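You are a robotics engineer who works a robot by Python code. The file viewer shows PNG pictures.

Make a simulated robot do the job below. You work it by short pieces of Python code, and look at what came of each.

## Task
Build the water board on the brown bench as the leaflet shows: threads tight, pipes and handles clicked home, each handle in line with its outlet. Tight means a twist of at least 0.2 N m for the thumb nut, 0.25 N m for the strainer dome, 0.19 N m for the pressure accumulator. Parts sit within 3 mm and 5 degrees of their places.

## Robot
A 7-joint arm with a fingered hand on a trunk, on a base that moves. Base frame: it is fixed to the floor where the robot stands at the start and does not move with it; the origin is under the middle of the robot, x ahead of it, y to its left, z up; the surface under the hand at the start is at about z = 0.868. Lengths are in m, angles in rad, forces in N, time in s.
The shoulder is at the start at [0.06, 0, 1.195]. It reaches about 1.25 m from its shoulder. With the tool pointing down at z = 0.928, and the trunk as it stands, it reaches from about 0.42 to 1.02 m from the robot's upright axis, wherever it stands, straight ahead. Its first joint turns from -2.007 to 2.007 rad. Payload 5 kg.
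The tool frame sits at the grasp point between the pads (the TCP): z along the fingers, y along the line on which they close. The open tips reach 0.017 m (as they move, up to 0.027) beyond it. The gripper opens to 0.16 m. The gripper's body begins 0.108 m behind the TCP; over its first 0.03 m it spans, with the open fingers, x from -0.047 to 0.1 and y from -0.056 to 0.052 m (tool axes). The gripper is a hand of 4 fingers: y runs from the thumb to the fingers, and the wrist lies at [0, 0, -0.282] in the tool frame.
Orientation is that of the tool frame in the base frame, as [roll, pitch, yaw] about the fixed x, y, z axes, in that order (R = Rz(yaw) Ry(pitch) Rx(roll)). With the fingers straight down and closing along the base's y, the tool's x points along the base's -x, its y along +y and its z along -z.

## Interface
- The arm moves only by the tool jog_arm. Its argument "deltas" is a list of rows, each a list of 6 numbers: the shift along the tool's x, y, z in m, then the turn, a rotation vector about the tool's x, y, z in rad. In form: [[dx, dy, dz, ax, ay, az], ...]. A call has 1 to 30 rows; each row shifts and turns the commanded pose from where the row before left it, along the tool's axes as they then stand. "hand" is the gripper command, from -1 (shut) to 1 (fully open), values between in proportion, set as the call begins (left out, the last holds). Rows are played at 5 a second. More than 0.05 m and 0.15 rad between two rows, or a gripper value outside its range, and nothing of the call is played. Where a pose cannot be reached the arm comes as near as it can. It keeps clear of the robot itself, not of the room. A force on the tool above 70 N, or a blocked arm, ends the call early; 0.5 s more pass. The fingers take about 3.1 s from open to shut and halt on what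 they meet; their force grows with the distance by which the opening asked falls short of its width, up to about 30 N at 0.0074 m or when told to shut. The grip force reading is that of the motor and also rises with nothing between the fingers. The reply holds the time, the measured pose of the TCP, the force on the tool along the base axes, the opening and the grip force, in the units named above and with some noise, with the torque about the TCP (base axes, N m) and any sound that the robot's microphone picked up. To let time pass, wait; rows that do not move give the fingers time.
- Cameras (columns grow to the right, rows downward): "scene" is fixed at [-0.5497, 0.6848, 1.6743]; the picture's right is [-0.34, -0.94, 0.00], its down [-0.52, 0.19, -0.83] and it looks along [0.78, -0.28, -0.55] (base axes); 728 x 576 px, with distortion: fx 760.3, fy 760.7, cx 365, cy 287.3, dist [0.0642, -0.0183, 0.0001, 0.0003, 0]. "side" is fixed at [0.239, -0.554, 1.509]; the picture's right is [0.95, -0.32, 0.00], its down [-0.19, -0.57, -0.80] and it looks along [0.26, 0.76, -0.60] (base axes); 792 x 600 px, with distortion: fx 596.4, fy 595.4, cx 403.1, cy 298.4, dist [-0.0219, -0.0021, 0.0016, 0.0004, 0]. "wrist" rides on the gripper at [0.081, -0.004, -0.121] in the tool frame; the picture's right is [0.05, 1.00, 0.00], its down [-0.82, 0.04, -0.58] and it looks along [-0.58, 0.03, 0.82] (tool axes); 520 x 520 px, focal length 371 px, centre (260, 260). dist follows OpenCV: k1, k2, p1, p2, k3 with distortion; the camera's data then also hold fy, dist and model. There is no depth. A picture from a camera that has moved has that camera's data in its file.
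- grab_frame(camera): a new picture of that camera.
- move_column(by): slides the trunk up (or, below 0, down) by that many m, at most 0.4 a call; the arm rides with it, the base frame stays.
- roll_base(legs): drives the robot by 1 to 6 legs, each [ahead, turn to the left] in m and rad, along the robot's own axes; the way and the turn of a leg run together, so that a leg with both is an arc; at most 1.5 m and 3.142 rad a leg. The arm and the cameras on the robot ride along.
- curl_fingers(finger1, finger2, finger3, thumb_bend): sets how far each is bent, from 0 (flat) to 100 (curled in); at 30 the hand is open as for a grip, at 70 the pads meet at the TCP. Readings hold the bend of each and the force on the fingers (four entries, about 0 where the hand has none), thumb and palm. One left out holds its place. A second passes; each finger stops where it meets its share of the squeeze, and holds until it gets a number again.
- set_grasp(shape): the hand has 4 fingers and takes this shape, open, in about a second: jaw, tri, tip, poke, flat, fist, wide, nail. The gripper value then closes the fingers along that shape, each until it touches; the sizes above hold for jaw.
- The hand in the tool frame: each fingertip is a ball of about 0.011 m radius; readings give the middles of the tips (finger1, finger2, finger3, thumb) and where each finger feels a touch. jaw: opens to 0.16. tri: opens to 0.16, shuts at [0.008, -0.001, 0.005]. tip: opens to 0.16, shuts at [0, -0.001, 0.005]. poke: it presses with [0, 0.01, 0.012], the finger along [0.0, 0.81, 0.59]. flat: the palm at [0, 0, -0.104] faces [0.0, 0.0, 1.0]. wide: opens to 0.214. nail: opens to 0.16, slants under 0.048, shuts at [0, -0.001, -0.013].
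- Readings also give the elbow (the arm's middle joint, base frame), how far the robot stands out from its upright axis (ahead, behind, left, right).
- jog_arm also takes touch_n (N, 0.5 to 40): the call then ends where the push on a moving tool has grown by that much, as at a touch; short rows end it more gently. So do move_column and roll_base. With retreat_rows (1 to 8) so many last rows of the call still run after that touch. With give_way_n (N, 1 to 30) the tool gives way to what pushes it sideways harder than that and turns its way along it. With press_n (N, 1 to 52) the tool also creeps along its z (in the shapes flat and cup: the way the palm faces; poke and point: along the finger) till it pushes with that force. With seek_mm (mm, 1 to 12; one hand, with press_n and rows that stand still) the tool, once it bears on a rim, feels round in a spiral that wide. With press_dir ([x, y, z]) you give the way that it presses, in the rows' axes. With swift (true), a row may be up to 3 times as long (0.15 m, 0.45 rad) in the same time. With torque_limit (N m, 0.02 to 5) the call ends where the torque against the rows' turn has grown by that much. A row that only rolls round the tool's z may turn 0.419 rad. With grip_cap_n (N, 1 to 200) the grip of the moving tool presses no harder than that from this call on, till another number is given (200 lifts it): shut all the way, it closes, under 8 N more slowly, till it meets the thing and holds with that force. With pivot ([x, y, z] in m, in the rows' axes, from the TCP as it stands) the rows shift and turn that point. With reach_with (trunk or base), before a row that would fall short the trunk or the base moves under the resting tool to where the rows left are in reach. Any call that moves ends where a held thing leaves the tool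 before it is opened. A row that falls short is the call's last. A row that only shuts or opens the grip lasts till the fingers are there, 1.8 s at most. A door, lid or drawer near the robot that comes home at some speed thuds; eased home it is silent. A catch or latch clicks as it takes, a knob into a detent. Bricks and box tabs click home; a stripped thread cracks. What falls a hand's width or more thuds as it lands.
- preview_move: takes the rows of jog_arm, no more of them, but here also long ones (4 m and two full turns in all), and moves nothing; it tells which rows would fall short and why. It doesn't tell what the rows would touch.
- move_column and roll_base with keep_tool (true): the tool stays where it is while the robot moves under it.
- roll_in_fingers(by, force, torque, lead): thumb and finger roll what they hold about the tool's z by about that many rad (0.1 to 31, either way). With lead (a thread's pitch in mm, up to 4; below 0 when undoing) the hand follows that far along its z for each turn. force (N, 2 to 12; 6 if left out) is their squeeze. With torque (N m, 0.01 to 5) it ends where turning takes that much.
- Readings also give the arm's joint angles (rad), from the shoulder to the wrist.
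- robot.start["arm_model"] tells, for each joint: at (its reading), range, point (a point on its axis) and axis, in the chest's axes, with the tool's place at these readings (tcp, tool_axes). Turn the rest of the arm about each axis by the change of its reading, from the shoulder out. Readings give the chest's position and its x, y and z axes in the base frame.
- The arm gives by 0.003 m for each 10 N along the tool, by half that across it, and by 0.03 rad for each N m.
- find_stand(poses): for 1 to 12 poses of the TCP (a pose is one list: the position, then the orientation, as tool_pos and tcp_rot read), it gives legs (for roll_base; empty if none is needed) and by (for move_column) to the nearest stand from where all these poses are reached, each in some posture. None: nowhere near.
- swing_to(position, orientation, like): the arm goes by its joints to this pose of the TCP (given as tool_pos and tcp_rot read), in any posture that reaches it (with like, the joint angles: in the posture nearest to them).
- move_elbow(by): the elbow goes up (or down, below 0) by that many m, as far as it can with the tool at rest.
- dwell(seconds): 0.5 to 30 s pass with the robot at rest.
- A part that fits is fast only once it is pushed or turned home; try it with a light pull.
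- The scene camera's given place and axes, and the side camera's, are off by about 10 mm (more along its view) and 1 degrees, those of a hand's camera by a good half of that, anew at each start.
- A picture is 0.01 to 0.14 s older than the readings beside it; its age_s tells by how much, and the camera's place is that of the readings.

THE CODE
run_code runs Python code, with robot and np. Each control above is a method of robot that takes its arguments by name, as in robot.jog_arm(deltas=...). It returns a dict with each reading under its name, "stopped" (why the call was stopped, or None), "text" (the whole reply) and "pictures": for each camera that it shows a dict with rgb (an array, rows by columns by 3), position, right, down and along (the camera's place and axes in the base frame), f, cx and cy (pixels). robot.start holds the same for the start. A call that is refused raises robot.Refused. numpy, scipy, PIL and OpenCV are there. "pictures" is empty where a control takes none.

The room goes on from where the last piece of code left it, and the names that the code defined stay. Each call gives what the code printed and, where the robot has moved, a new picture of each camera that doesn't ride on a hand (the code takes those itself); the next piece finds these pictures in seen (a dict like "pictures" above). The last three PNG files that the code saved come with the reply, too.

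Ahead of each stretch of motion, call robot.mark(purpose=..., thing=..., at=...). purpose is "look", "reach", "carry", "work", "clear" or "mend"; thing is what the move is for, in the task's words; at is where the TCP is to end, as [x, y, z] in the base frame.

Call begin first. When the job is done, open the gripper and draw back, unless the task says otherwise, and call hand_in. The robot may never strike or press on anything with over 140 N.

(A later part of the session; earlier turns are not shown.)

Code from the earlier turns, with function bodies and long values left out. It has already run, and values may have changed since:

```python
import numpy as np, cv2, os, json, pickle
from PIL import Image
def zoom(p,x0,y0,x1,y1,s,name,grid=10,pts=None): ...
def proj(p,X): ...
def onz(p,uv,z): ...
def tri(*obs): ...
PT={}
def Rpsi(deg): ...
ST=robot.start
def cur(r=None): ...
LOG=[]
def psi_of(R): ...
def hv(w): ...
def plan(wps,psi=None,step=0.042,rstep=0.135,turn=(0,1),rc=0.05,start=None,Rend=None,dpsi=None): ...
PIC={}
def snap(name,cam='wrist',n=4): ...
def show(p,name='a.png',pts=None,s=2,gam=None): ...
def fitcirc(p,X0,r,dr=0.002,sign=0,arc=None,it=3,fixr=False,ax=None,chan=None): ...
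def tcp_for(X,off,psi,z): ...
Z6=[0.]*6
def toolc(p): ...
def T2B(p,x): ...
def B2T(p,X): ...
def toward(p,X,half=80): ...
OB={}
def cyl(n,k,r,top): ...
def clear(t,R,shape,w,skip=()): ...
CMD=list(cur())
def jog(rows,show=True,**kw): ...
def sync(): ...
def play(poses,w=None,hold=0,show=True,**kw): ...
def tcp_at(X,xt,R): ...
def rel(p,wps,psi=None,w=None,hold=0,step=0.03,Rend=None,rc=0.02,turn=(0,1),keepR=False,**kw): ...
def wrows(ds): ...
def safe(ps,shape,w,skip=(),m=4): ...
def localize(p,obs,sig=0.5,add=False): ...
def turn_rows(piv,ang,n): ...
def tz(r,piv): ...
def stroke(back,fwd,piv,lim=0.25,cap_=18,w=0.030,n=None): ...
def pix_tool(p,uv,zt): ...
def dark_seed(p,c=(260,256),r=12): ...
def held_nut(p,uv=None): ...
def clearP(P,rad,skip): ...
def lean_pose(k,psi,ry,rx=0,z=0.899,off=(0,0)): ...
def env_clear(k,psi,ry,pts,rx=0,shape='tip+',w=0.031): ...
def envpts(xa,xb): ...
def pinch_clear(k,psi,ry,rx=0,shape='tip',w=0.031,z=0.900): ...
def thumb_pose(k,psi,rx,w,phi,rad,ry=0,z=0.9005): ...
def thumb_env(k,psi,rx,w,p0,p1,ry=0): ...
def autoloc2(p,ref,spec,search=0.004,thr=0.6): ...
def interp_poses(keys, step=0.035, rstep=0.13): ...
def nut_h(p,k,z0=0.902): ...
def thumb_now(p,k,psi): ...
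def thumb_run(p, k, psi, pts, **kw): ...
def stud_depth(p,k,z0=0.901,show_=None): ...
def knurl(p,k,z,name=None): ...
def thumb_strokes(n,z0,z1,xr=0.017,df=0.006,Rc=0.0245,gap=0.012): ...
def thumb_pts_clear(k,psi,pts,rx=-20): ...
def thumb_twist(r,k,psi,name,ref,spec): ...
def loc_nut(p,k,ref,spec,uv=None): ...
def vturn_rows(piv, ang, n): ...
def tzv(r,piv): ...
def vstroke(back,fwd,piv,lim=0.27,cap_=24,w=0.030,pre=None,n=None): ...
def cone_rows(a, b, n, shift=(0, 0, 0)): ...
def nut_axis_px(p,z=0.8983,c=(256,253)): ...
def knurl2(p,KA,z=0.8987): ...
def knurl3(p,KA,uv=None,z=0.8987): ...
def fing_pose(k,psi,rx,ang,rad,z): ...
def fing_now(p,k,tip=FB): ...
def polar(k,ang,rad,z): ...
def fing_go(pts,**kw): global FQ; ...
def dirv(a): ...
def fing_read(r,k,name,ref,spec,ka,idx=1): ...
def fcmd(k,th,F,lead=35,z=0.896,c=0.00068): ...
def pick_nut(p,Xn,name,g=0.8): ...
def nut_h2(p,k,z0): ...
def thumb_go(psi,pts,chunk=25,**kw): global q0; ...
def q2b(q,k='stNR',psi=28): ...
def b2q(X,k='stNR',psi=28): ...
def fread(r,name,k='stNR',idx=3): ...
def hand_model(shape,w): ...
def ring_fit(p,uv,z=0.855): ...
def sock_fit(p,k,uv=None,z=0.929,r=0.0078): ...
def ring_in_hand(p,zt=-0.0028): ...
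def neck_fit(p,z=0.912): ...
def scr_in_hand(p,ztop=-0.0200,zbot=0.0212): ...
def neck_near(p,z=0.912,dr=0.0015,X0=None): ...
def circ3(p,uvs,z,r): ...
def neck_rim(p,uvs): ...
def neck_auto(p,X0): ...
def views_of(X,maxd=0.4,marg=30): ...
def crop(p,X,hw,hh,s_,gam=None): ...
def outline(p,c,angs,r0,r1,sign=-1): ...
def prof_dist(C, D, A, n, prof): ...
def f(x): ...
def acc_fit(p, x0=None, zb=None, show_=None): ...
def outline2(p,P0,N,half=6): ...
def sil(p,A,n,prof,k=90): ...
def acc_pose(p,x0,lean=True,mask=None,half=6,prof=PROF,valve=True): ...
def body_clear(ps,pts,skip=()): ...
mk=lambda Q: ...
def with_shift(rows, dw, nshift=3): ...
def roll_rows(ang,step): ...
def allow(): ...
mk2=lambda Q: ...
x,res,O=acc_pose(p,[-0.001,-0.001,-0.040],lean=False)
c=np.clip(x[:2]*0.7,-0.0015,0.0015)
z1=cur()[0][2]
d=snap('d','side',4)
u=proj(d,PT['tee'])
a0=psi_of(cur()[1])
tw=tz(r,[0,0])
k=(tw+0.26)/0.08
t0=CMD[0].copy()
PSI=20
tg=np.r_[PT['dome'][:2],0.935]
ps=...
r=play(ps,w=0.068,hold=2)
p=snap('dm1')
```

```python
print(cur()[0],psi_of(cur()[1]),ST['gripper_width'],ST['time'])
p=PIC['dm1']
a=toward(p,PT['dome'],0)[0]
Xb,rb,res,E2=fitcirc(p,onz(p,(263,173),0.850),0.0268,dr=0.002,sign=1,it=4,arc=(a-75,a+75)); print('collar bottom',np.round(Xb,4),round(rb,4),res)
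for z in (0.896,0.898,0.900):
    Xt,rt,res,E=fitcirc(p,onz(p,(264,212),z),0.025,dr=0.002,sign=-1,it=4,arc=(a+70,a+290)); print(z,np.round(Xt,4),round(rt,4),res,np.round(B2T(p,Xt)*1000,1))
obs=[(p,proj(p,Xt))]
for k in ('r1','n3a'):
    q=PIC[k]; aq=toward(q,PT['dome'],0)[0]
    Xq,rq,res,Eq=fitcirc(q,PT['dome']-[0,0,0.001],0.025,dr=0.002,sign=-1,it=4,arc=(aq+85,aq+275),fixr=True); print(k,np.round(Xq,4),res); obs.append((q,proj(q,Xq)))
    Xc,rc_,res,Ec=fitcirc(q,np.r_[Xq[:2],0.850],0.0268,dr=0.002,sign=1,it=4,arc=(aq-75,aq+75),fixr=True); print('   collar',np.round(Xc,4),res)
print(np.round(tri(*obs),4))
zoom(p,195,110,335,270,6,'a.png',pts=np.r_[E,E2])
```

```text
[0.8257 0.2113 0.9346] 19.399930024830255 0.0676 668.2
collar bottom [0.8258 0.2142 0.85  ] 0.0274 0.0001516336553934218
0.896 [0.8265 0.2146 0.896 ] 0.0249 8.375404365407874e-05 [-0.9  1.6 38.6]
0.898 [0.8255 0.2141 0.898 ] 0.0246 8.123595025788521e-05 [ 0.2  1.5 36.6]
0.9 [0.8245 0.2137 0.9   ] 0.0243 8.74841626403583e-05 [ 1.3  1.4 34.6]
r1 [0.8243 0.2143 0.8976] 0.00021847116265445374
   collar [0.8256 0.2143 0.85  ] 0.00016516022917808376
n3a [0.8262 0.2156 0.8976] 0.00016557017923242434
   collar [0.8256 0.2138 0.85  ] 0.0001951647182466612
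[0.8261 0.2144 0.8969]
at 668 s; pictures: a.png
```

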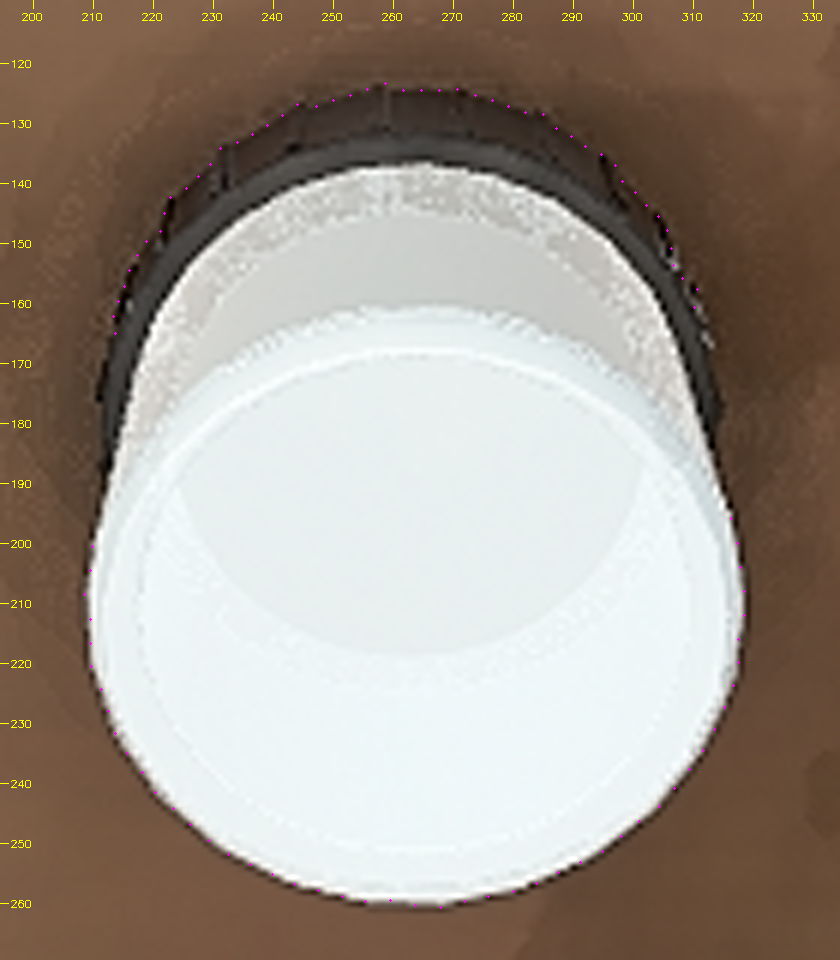

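```python
PT['dome']=np.array([0.8257,0.2142,0.8975])
tg=tcp_for(PT['dome'],(0,-0.0008),PSI,0.893)
print(clear(tg,Rpsi(PSI),'jaw',0.064,('dome',)))
r=rel(p,[tg+[0,0,0.02],tg],psi=PSI,w=0.064,hold=2,step=0.022)
p=snap('dm2')
def dome_in_hand(p,zt=-0.0045,zb=0.043,c0=(0,-0.0008),sb=1):
    t,R=toolc(p); ax=(R[:,0],R[:,1])
    Xt,rt,res,E=fitcirc(p,T2B(p,[c0[0],c0[1],zt]),0.0246,dr=0.003,sign=-1,it=4,arc=(125,235),fixr=True,ax=ax)
    Xb,rb,res2,E2=fitcirc(p,T2B(p,[c0[0],c0[1],zb]),0.0273,dr=0.003,sign=sb,it=4,arc=(-70,35),fixr=True,ax=ax)
    return B2T(p,Xt),B2T(p,Xb),np.r_[E,E2]
zt=B2T(p,PT['dome'])[2]
ct,cb,E=dome_in_hand(p,zt,zt+0.0475); print(np.round(ct*1000,1),np.round(cb*1000,1))
zoom(p,130,130,400,340,4,'a.png',pts=E)
```

```text
(15.7, 'yel')
t 669.2 p [0.8255 0.214  0.8925] psi 19.9 z [-0.0007 -0.0009 -1.    ] F [-1.1, 1.1, 0.2] T [0.04, -0.01, 0.01] w 0.0642 g 0.0 stop: None
   extra {'mean force': [0.25, 0.46, -0.64], "joints allow a turn about the tool's z of": [5.236, -1.92]}
   meas-cmd [ 0.8 -2.2 -0.8] [0.0006 0.0004 0.0058]
   err mm [ 0.1 -1.  -0.5]
[-1.  -0.8 -3.4] [ 0.4 -0.9 44.1]
at 669 s; pictures: scene, side, a.png
```

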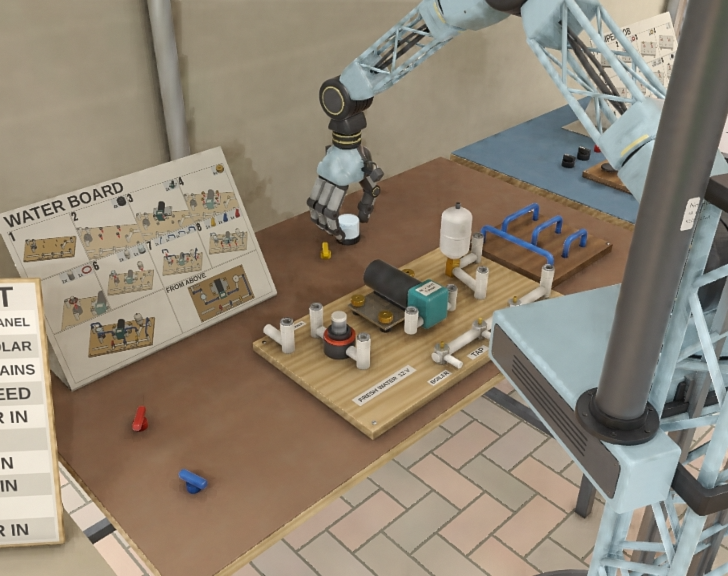

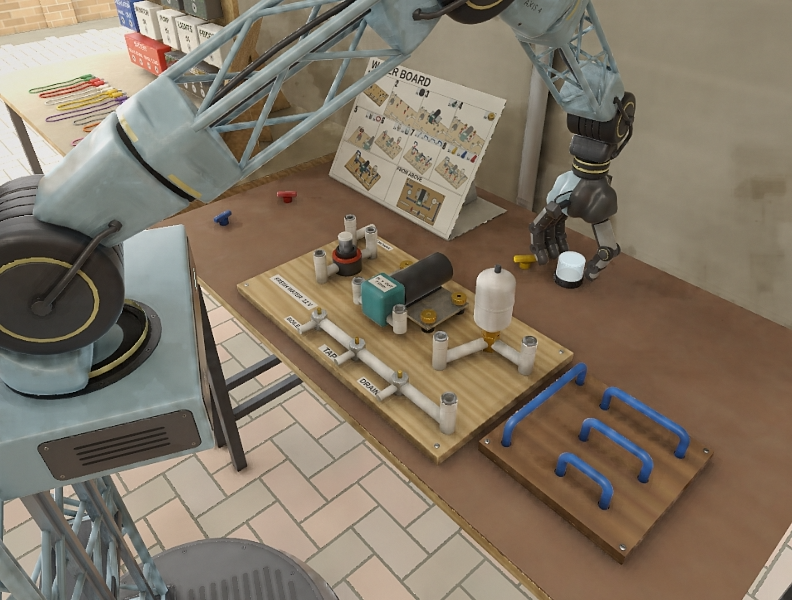

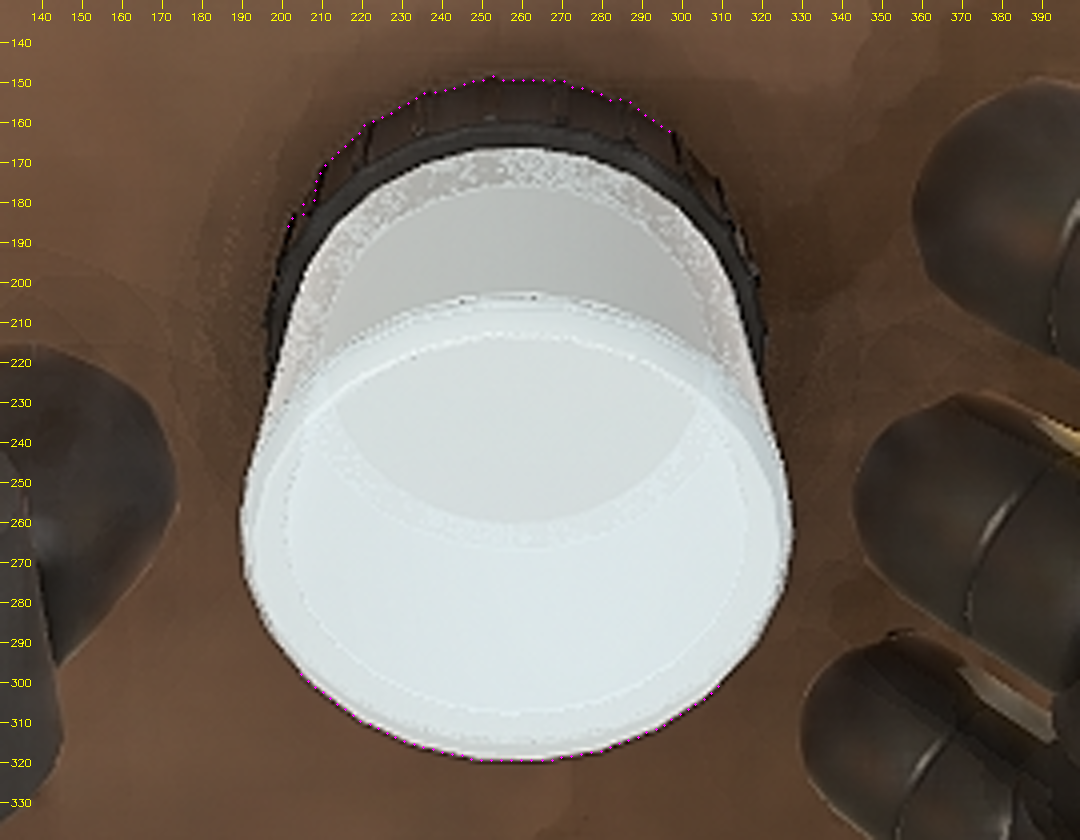

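```python
r=jog([Z6]*9,hand=-1,grip_cap_n=12)
print(r['fingertips'],r.get('touch'),r['finger forces'])
p=snap('dm3')
ct,cb,E=dome_in_hand(p,-0.005,0.0425); print(np.round(ct*1000,1),np.round(cb*1000,1))
ct0,cb0,_=dome_in_hand(PIC['dm2'],-0.005,0.0425); print('before',np.round(ct0*1000,1),np.round(cb0*1000,1))
zoom(p,130,130,400,340,4,'a.png',pts=E)
```

```text
t 672.1 p [0.8256 0.214  0.8925] psi 19.9 z [-0.0007 -0.0009 -1.    ] F [0.8, -0.1, -0.7] T [0.01, 0.03, 0.03] w 0.0295 g 8.6 stop: None
   extra {'mean force': [0.1, -0.09, 0.3], 'touch': [[0.0233, 0.0092, 0.0058], [0.0015, 0.0228, 0.0054], [-0.0217, 0.0061, 0.0061], [-0.001, -0.0242, 0.0045]], "joints allow a turn about the tool's z of": [5.236, -1.92]}
   meas-cmd [ 0.7 -1.6 -0.6] [0.0005 0.0003 0.0043]
[[0.0301, 0.0143, 0.0061], [-0.0002, 0.0325, 0.0057], [-0.0297, 0.01, 0.0055], [-0.0001, -0.0352, 0.0047]] [[0.0233, 0.0092, 0.0058], [0.0015, 0.0228, 0.0054], [-0.0217, 0.0061, 0.0061], [-0.001, -0.0242, 0.0045]] [2.7, 2.2, 1.6, 0.0, 6.9, 0.0]
[ 0.5 -1.  -5. ] [ 0.8 -1.3 42.5]
before [ 0.5 -0.9 -5. ] [ 0.9 -0.9 42.5]
at 672 s; pictures: scene, side, a.png
```

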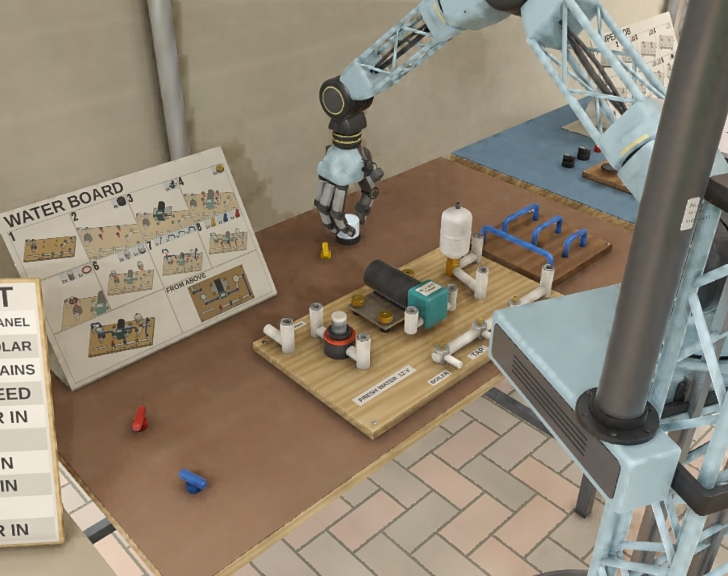

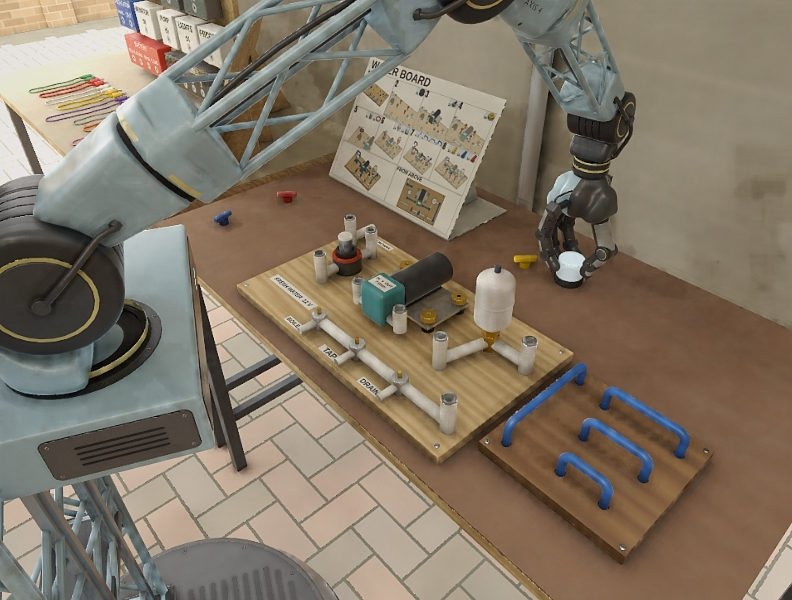

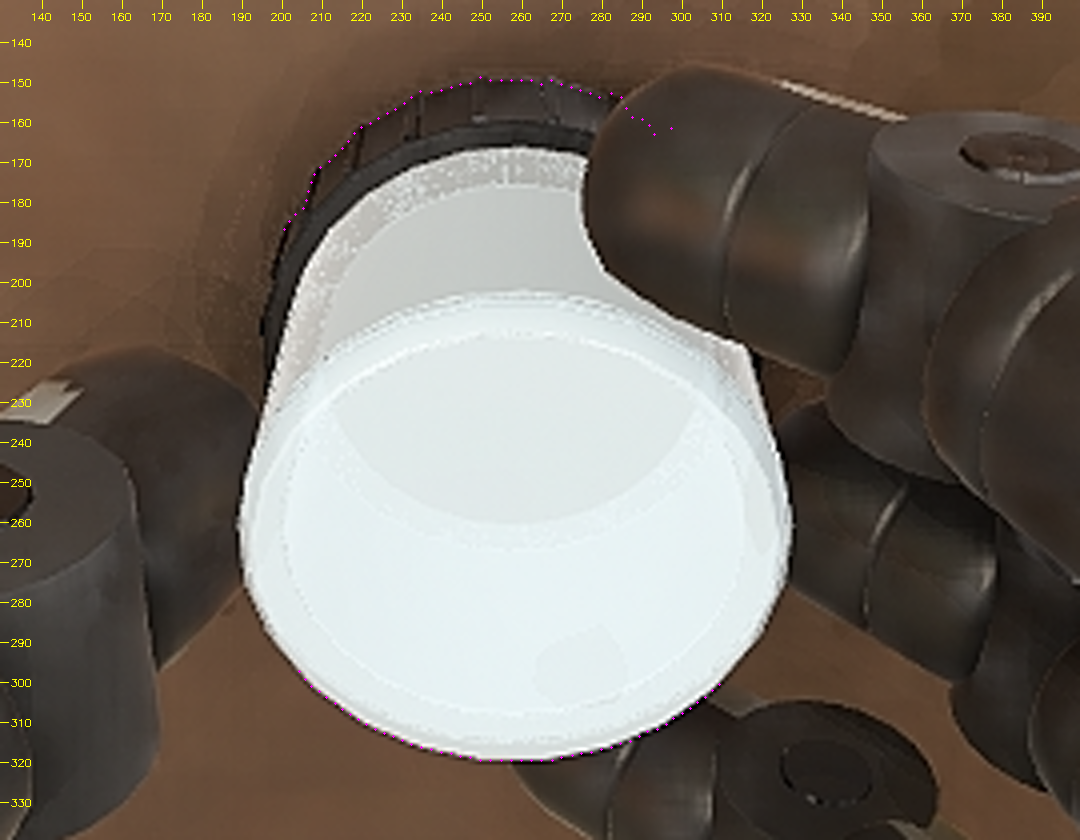

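```python
OB.pop('dome',None)
PSI=165; cb=np.array([0.0007,-0.0012,0.0425])
tg=tcp_at(np.r_[PT['str'][:2],0.922],cb,Rpsi(PSI))
robot.mark(purpose='carry',thing='strainer dome',at=[float(tg[0]),float(tg[1]),0.948])
sync(); t0=CMD[0].copy()
ps=plan([t0+[0,0,0.05],t0+[-0.05,0.02,0.108],np.r_[tg[:2]+[0.06,-0.023],1.012],np.r_[tg[:2],1.004]],None,dpsi=PSI-psi_of(CMD[1]),start=tuple(CMD),step=0.04,rc=0.04,turn=(0.06,0.97))
safe(ps,'jaw',0.05)
th=np.linspace(0,2*np.pi,12,endpoint=False)
rim=[(0.025*np.cos(a),0.025*np.sin(a),0.040,0.003) for a in th]
bc=body_clear(ps,rim); print(min(bc))
assert min(bc)[0]>8
ps2=[(np.r_[tg[:2],z],Rpsi(PSI)) for z in (1.002,0.992,0.978,0.968,tg[2])]
r=play(ps+ps2,hold=2)
print(r['fingertips'],r['finger forces'],r.get('mean force'))
p=snap('dm4'); show(p,'a.png',gam=0.8)
d=snap('d','side',4); u=proj(d,PT['str']); zoom(d,u[0]-50,u[1]-55,u[0]+50,u[1]+35,8,'b.png')
```

```text
clearance (25.1, 'yel')
(22.2, 'screen')
t 677.8 p [0.4328 0.366  0.9647] psi 164.6 z [-0.0043 -0.0005 -1.    ] F [0.5, -0.3, -0.7] T [-0.03, -0.03, 0.01] w 0.0296 g 8.8 stop: None
   extra {'mean force': [0.23, -0.18, -0.37], 'touch': [[0.0227, 0.0089, 0.006], [0.0007, 0.0231, 0.0061], [-0.022, 0.006, 0.0062], [-0.0013, -0.0237, 0.0038]], "joints allow a turn about the tool's z of": [6.283, -0.349]}
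   meas-cmd [0.5 1.  0.2] [-0.0016 -0.004   0.0062]
   err mm [0.5 1.  0.2] rows 26
[[0.0305, 0.0126, 0.0061], [-0.0002, 0.0325, 0.0057], [-0.0297, 0.01, 0.0055], [-0.0004, -0.0338, 0.0043]] [4.1, 3.0, 2.2, 0.0, 8.4, 0.1] [0.23, -0.18, -0.37]
at 678 s; pictures: scene, side, a.png, b.png
```

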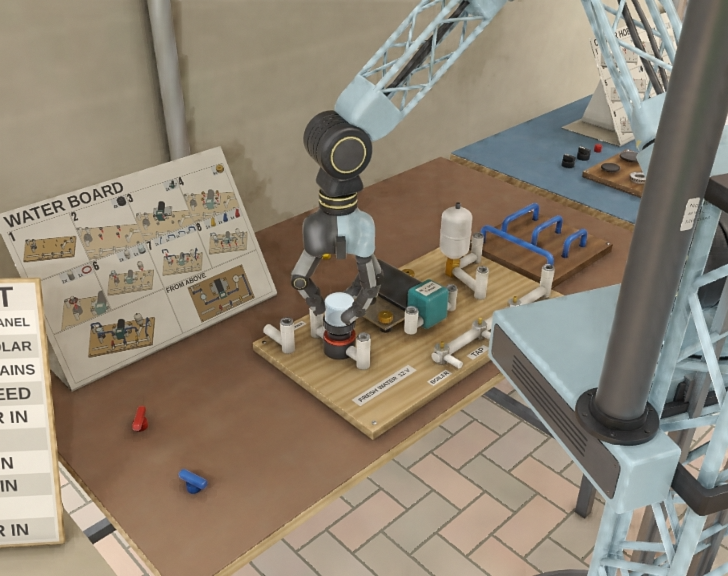

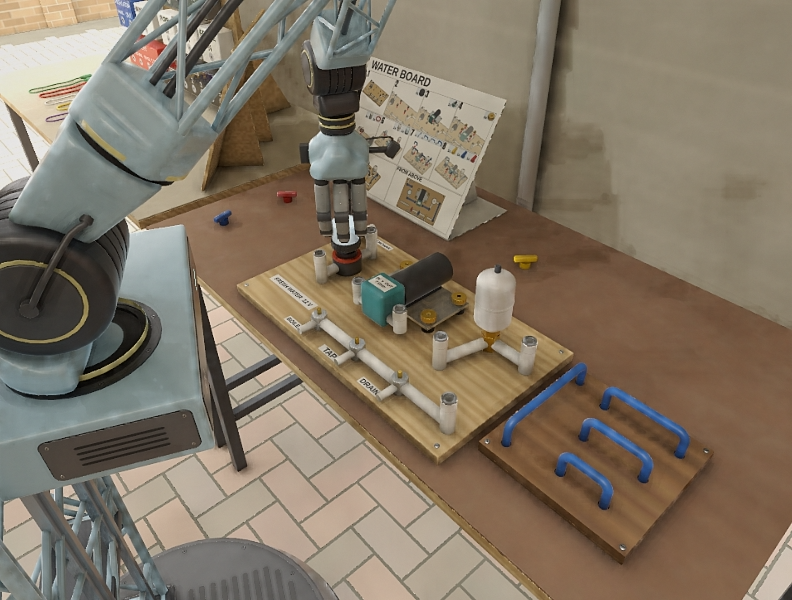

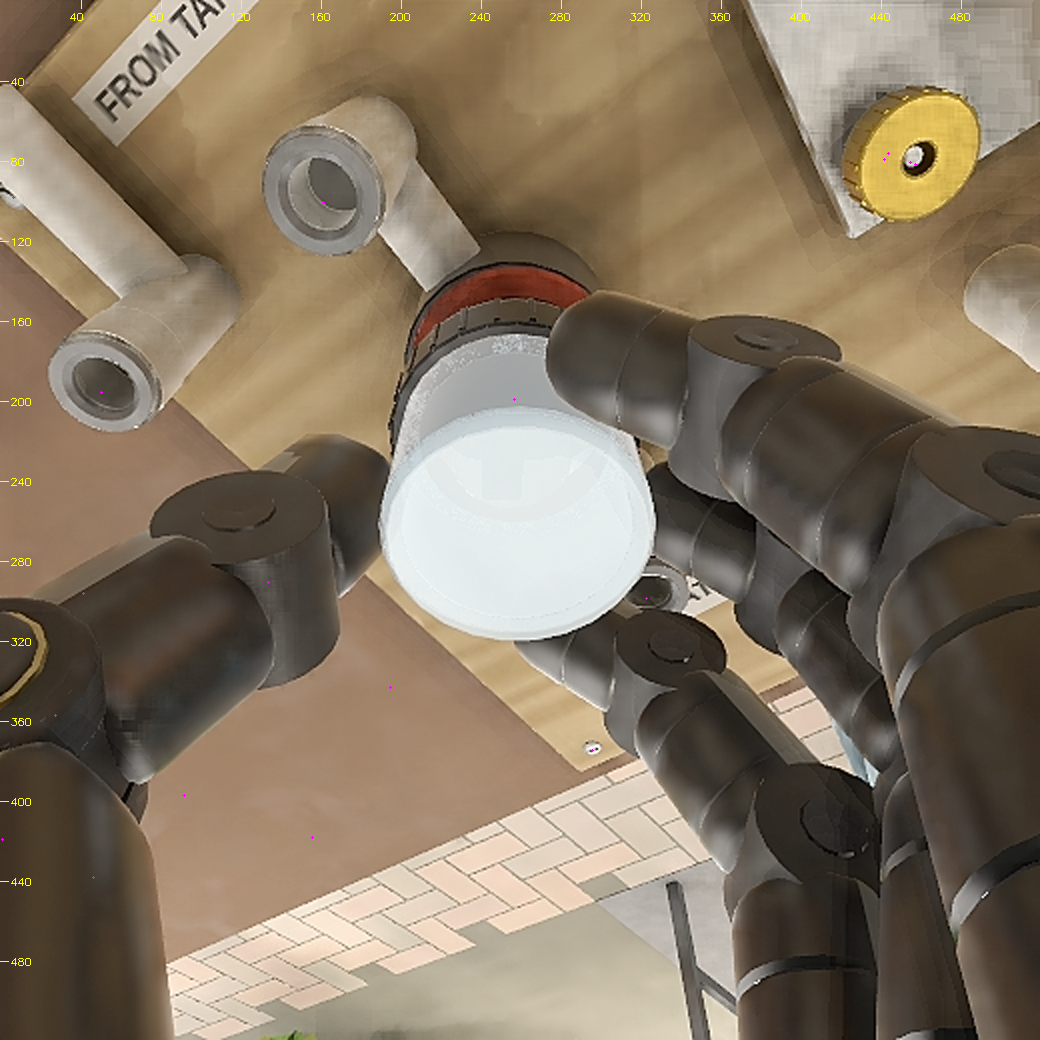

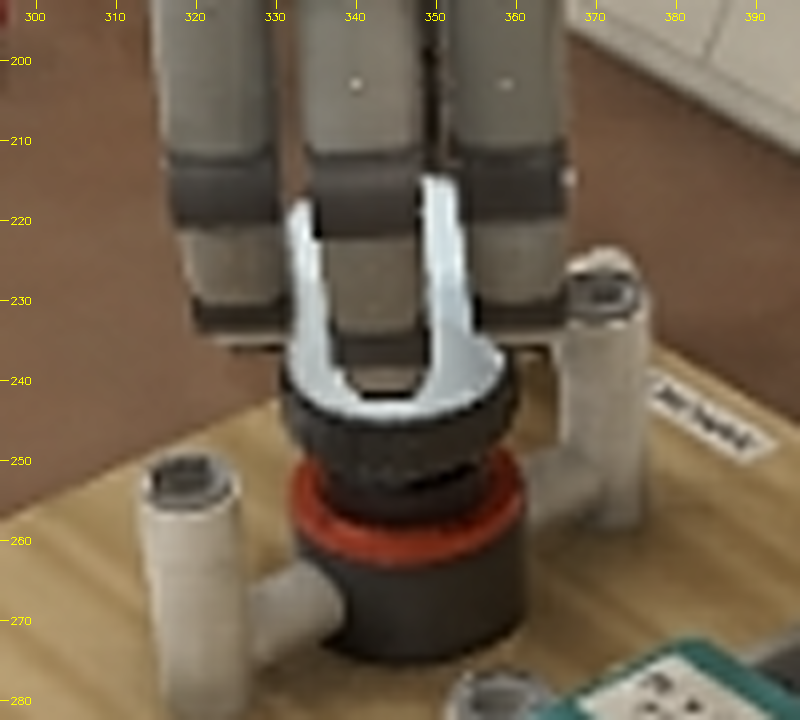

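```python
p=PIC['dm4']
def sock_obs(p,guess,rr=0.0078):
    ob={}; EE=[]
    for k,uv in guess.items():
        X,r_,res,E=fitcirc(p,onz(p,uv,PT[k][2]),rr,dr=0.0011,sign=0,it=3,fixr=True); ob[k]=tuple(proj(p,X)); EE.append(E); print(k,np.round((X-PT[k])*1000,1),round(res*1000,2),end='; ')
    print(); return ob,np.vstack(EE)
ob,EE=sock_obs(p,{'sStrIn':(161,96),'sTank':(52,192)})
ob['tNL']=(459,79.3); ob['bNL']=(296,373.5); ob['sStrOut']=(324,294.5)
localize(p,ob)
a=toward(p,PT['str'],0)[0]
Xs,rs,res,E1=fitcirc(p,np.r_[PT['str'][:2],0.898],0.02766,dr=0.0012,sign=1,it=3,arc=(a-60,a+30),fixr=True); print('shoulder',np.round(Xs,4),res)
mid=(PT['sStrIn']+PT['sStrOut'])/2; print('mid',np.round(mid,4))
t,R=toolc(p); ax=(R[:,0],R[:,1])
Xt,rt,res,E=fitcirc(p,T2B(p,[0.0005,-0.001,-0.005]),0.0246,dr=0.002,sign=-1,it=4,arc=(170,250),fixr=True,ax=ax)
Xc,rc_,res2,E2=fitcirc(p,T2B(p,[0.0007,-0.001,0.0425]),0.0273,dr=0.0015,chan=(1,-0.5,-0.5),it=4,arc=(-55,20),fixr=True,ax=ax)
print('dome top',np.round(B2T(p,Xt)*1000,1),'collar',np.round(B2T(p,Xc)*1000,1))
for X in (np.r_[Xs[:2],0.912],np.r_[mid[:2],0.912],np.array([0.4337,0.3665,0.912])): print('neck in tool',np.round(B2T(p,X)*1000,1))
q=dict(p); q['rgb']=(255*(p['rgb']/255.)**0.7).astype(np.uint8); zoom(q,120,50,340,330,4,'a.png',pts=np.r_[E,E1,E2,EE])
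```

```text
sStrIn [0.9 0.2 0. ] 0.1; sTank [ 0.9 -0.5  0. ] 0.08; 
extra [-0.1  0.4  0.6 -2.1 -1.1 -0.1] res [ 1.5 -0.3 -0.1  0.2 -0.6 -0.7  0.1  0.  -0.6  2.7]
shoulder [0.4332 0.3662 0.898 ] 6.134371356031343e-05
mid [0.4332 0.3663 0.9291]
dome top [ 0.3 -0.5 -5. ] collar [ 1.3 -1.4 42.5]
neck in tool [ 1.9 -1.9 51.4]
neck in tool [ 1.8 -1.9 51.4]
neck in tool [ 2.3 -2.3 51.4]
at 678 s; pictures: a.png
```

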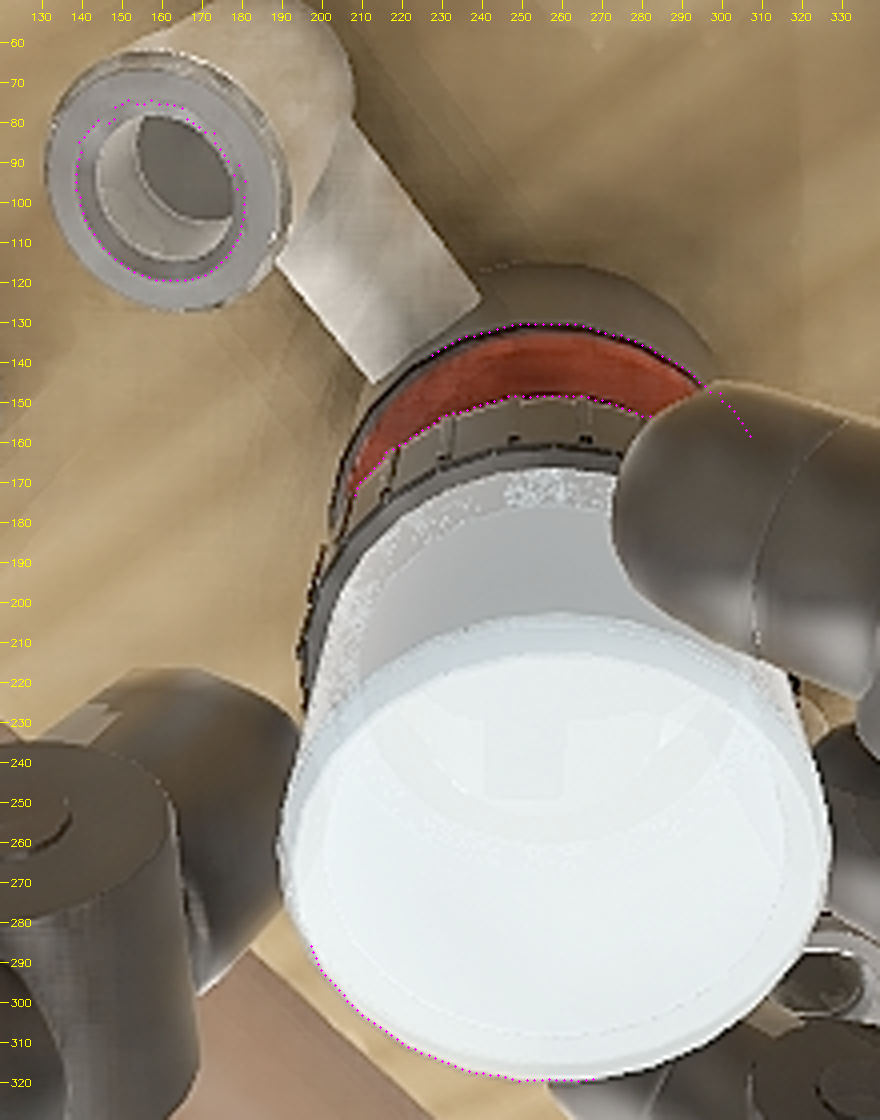

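```python
sync(); z0=CMD[0][2]
rows=wrows([(0,0,-0.003)]*7); rows[0][:2]+=[0.0007,-0.0005]
r=jog(rows,touch_n=3)
print('down',round(z0-cur()[0][2],4),r['fingertips'],r['finger forces'])
p=snap('dm5'); q=dict(p); q['rgb']=(255*(p['rgb']/255.)**0.7).astype(np.uint8); zoom(q,120,50,340,330,4,'a.png')
d=snap('d','side',4); u=proj(d,PT['str']); s=snap('s','scene',4); u2=proj(s,PT['str'])
Image.fromarray(np.hstack([zoom(d,u[0]-40,u[1]-40,u[0]+40,u[1]+35,8,None)[:592,:632],zoom(s,u2[0]-40,u2[1]-40,u2[0]+40,u2[1]+35,8,None)[:592,:632]])).save('b.png')
```

```text
t 679.5 p [0.4332 0.3649 0.9518] psi 164.6 z [-0.0045 -0.0014 -1.    ] F [0.0, -0.9, 1.3] T [-0.03, -0.01, -0.03] w 0.0304 g 10.9 stop: stopped in row 6: the force on the tool changed by as much as was asked; the commanded pose now lies on the row's line, as far along as the tool got
   extra {'touch': [[0.023, 0.008, 0.0056], [0.0009, 0.023, 0.0057], [-0.022, 0.0059, 0.0061], [-0.0012, -0.0251, 0.0045]], "joints allow a turn about the tool's z of": [6.283, -0.349], 'stopped in row 6': "the force on the tool changed by as much as was asked; the commanded pose now lies on the row's line, as far along as the tool got"}
   meas-cmd [-0.4 -1.4  8.1] [-0.001  0.     0.   ]
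down 0.0129 [[0.0305, 0.0126, 0.0061], [-0.0002, 0.0325, 0.0057], [-0.0297, 0.01, 0.0055], [-0.0004, -0.0338, 0.0043]] [5.0, 4.2, 2.5, 0.0, 10.1, 0.0]
at 680 s; pictures: scene, side, a.png, b.png
```

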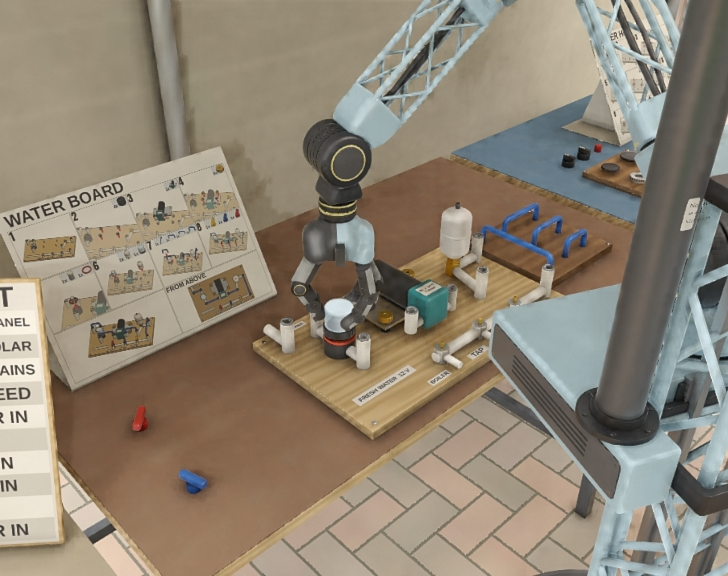

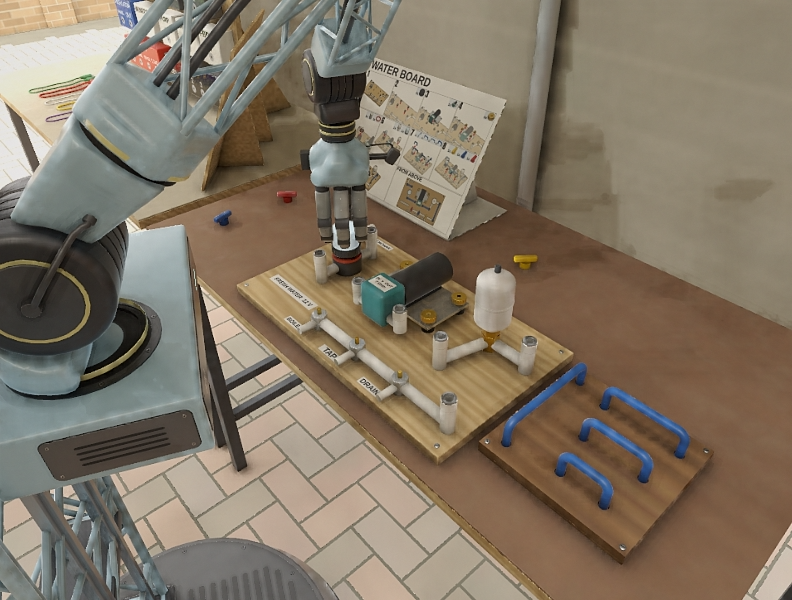

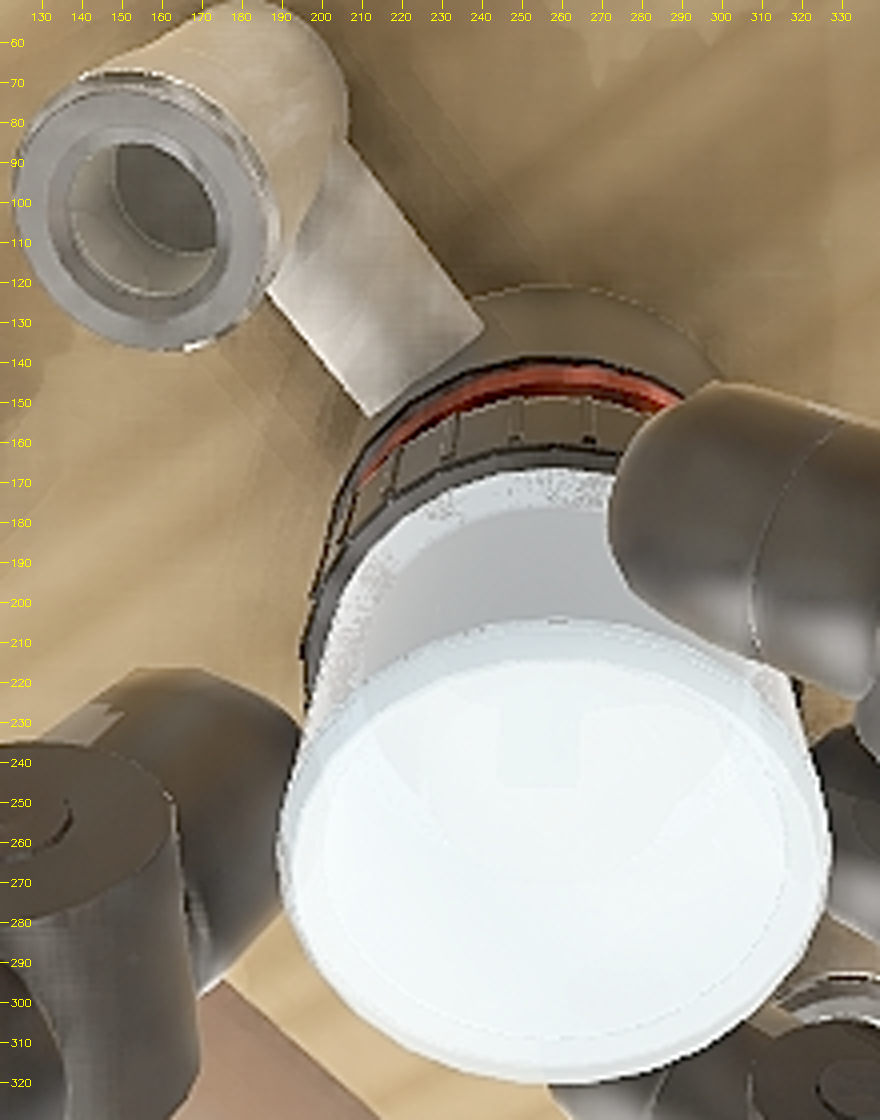

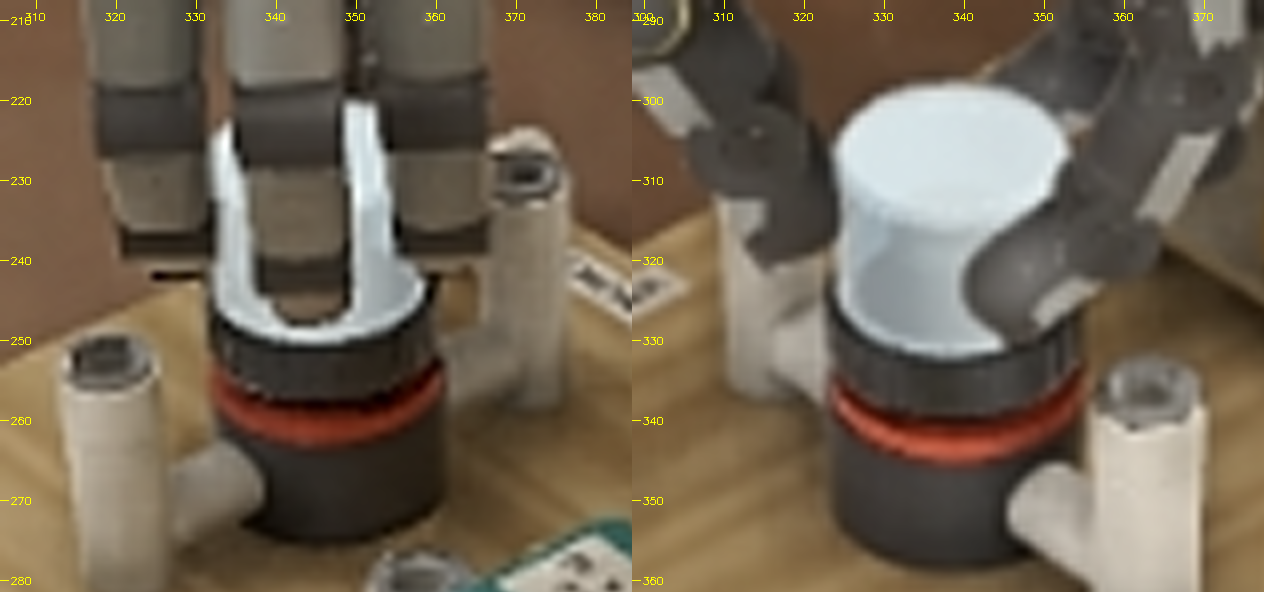

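```python
robot.mark(purpose='work',thing='strainer dome',at=[float(x) for x in cur()[0]])
piv=[0.0006,-0.0009,0.0]
sync(); z1=cur()[0][2]
try:
    r=jog(roll_rows(7.25,0.25),press_n=3,torque_limit=0.15,pivot=piv)
except robot.Refused as e:
    print('refused',e)
    r=jog(turn_rows(piv,0.147*25,25),press_n=3,torque_limit=0.15)
print('dz',round(cur()[0][2]-z1,4),'twist',round(tz(r,piv),3),r['finger forces'],r['fingertips'],allow())
p=snap('dm6'); show(p,'a.png',gam=0.8)
def two(X,name='b.png'):
    d=snap('d','side',4); u=proj(d,X); s=snap('s','scene',4); u2=proj(s,X)
    Image.fromarray(np.hstack([zoom(d,u[0]-40,u[1]-40,u[0]+40,u[1]+35,8,None)[:592,:632],zoom(s,u2[0]-40,u2[1]-40,u2[0]+40,u2[1]+35,8,None)[:592,:632]])).save(name)
two(PT['str'])
```

```text
t 686.9 p [0.4342 0.3675 0.9495] psi 109.3 z [ 0.0021  0.0018 -1.    ] F [1.4, -1.7, 2.7] T [-0.03, 0.0, 0.04] w 0.0298 g 12.7 stop: None
   extra {'touch': [[0.0231, 0.0083, 0.0061], [0.0, 0.0234, 0.0056], [-0.0231, 0.0064, 0.0056], [0.0001, -0.0236, 0.0044]], "joints allow a turn about the tool's z of": [0.524, -6.283]}
   meas-cmd [ 1.   2.6 -2.3] [ 0.0074 -0.0009 -0.0008]
dz -0.0023 twist 0.041 [6.8, 4.5, 3.8, 0.0, 10.8, 0.0] [[0.0305, 0.0126, 0.0061], [-0.0002, 0.0325, 0.0057], [-0.0297, 0.01, 0.0055], [-0.0004, -0.0338, 0.0043]] [0.524, -6.283]
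at 687 s; pictures: scene, side, a.png, b.png
```

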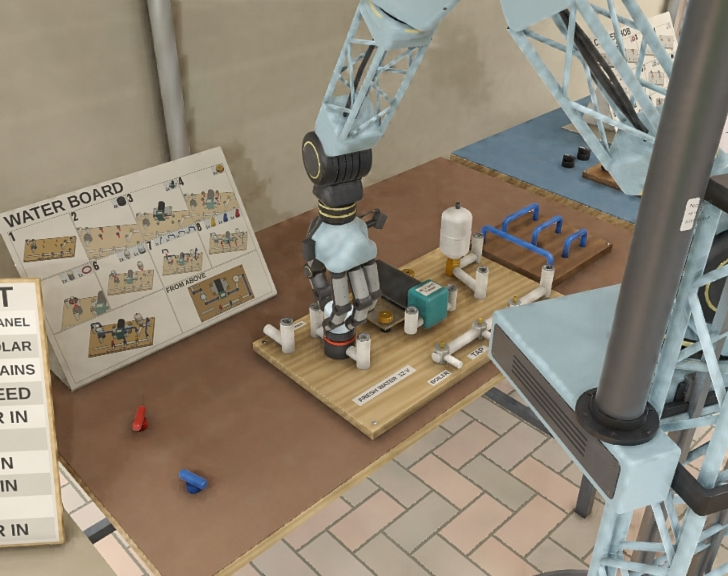

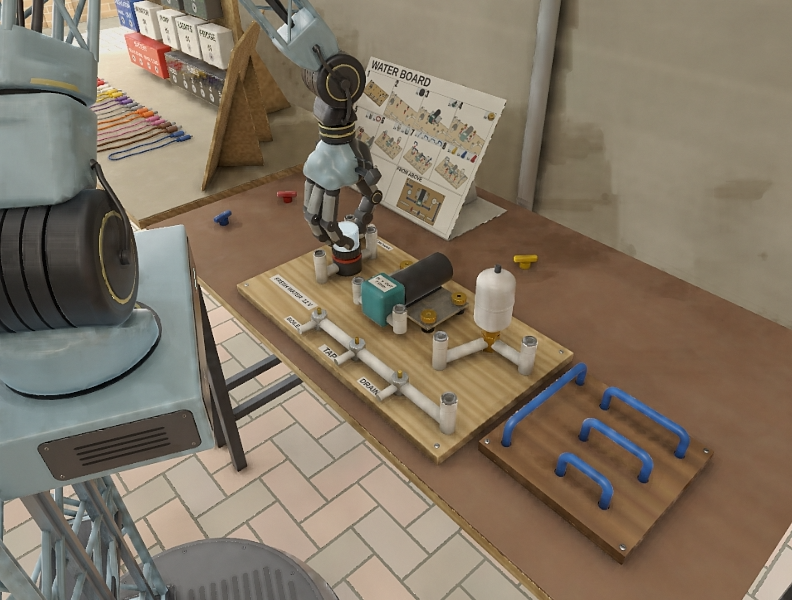

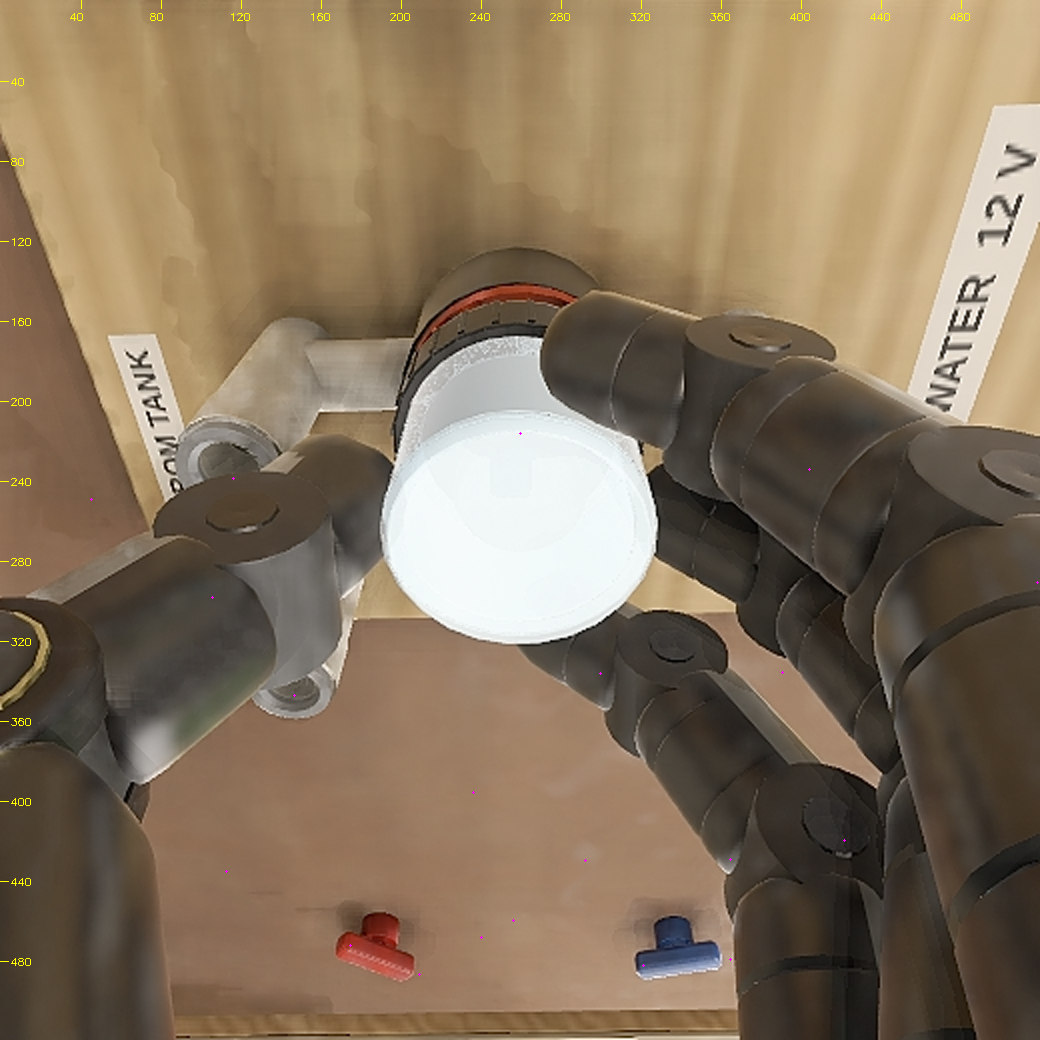

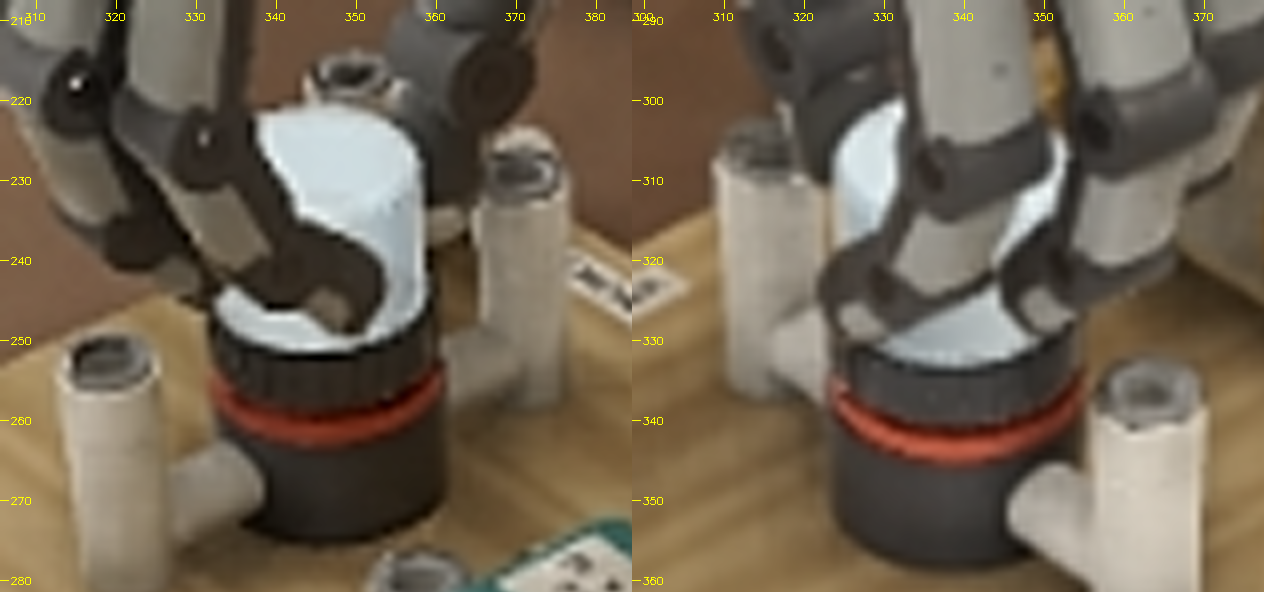

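```python
r=jog([Z6,[0,0,-0.002,0,0,0],[0,0,-0.006,0,0,0]]+roll_rows(-7.46,0.415)+[[0,0,0.004,0,0,0],[0,0,0.004,0,0,0]],hand=hv(0.059))
print(r['fingertips'],r.get('touch'),allow())
p=snap('dm7')
def dome_axis(p):
    t,R=toolc(p); a=toward(p,PT['str'],0)[0]
    best=None
    for z in np.arange(0.946,0.959,0.001):
        X,rt,res,E=fitcirc(p,np.r_[PT['str'][:2],z],0.0246,dr=0.003,sign=-1,it=3,arc=(a+75,a+285))
        if best is None or abs(rt-0.0246)<best[0]: best=(abs(rt-0.0246),X,E)
    Xs,rs,res,E1=fitcirc(p,np.r_[PT['str'][:2],0.898],0.02766,dr=0.003,sign=1,it=4,arc=(a-55,a+55),fixr=True)
    return B2T(p,best[1]),B2T(p,Xs),best[1][2],np.r_[best[2],E1]
ct,cs,zt,E=dome_axis(p); print(np.round(ct*1000,1),np.round(cs*1000,1),zt)
zoom(p,130,100,400,340,4,'a.png',pts=E)
```

```text
t 693.2 p [0.4321 0.3663 0.948 ] psi 177.1 z [-0.0017  0.0057 -1.    ] F [0.4, 1.5, -1.3] T [0.01, 0.01, 0.02] w 0.0596 g 0.0 stop: None
   extra {"joints allow a turn about the tool's z of": [6.283, -0.175]}
   meas-cmd [-2.1 -1.2 -1.5] [ 0.0037 -0.004  -0.0072]
[[0.0308, 0.0403, 0.0061], [0.0003, 0.0406, 0.0058], [-0.0299, 0.0405, 0.0068], [-0.0004, -0.0426, 0.0041]] None [6.283, -0.175]
[-1.4  0.3 -4.4] [ 2.   0.3 49.6] 0.952
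at 693 s; pictures: scene, side, a.png
```

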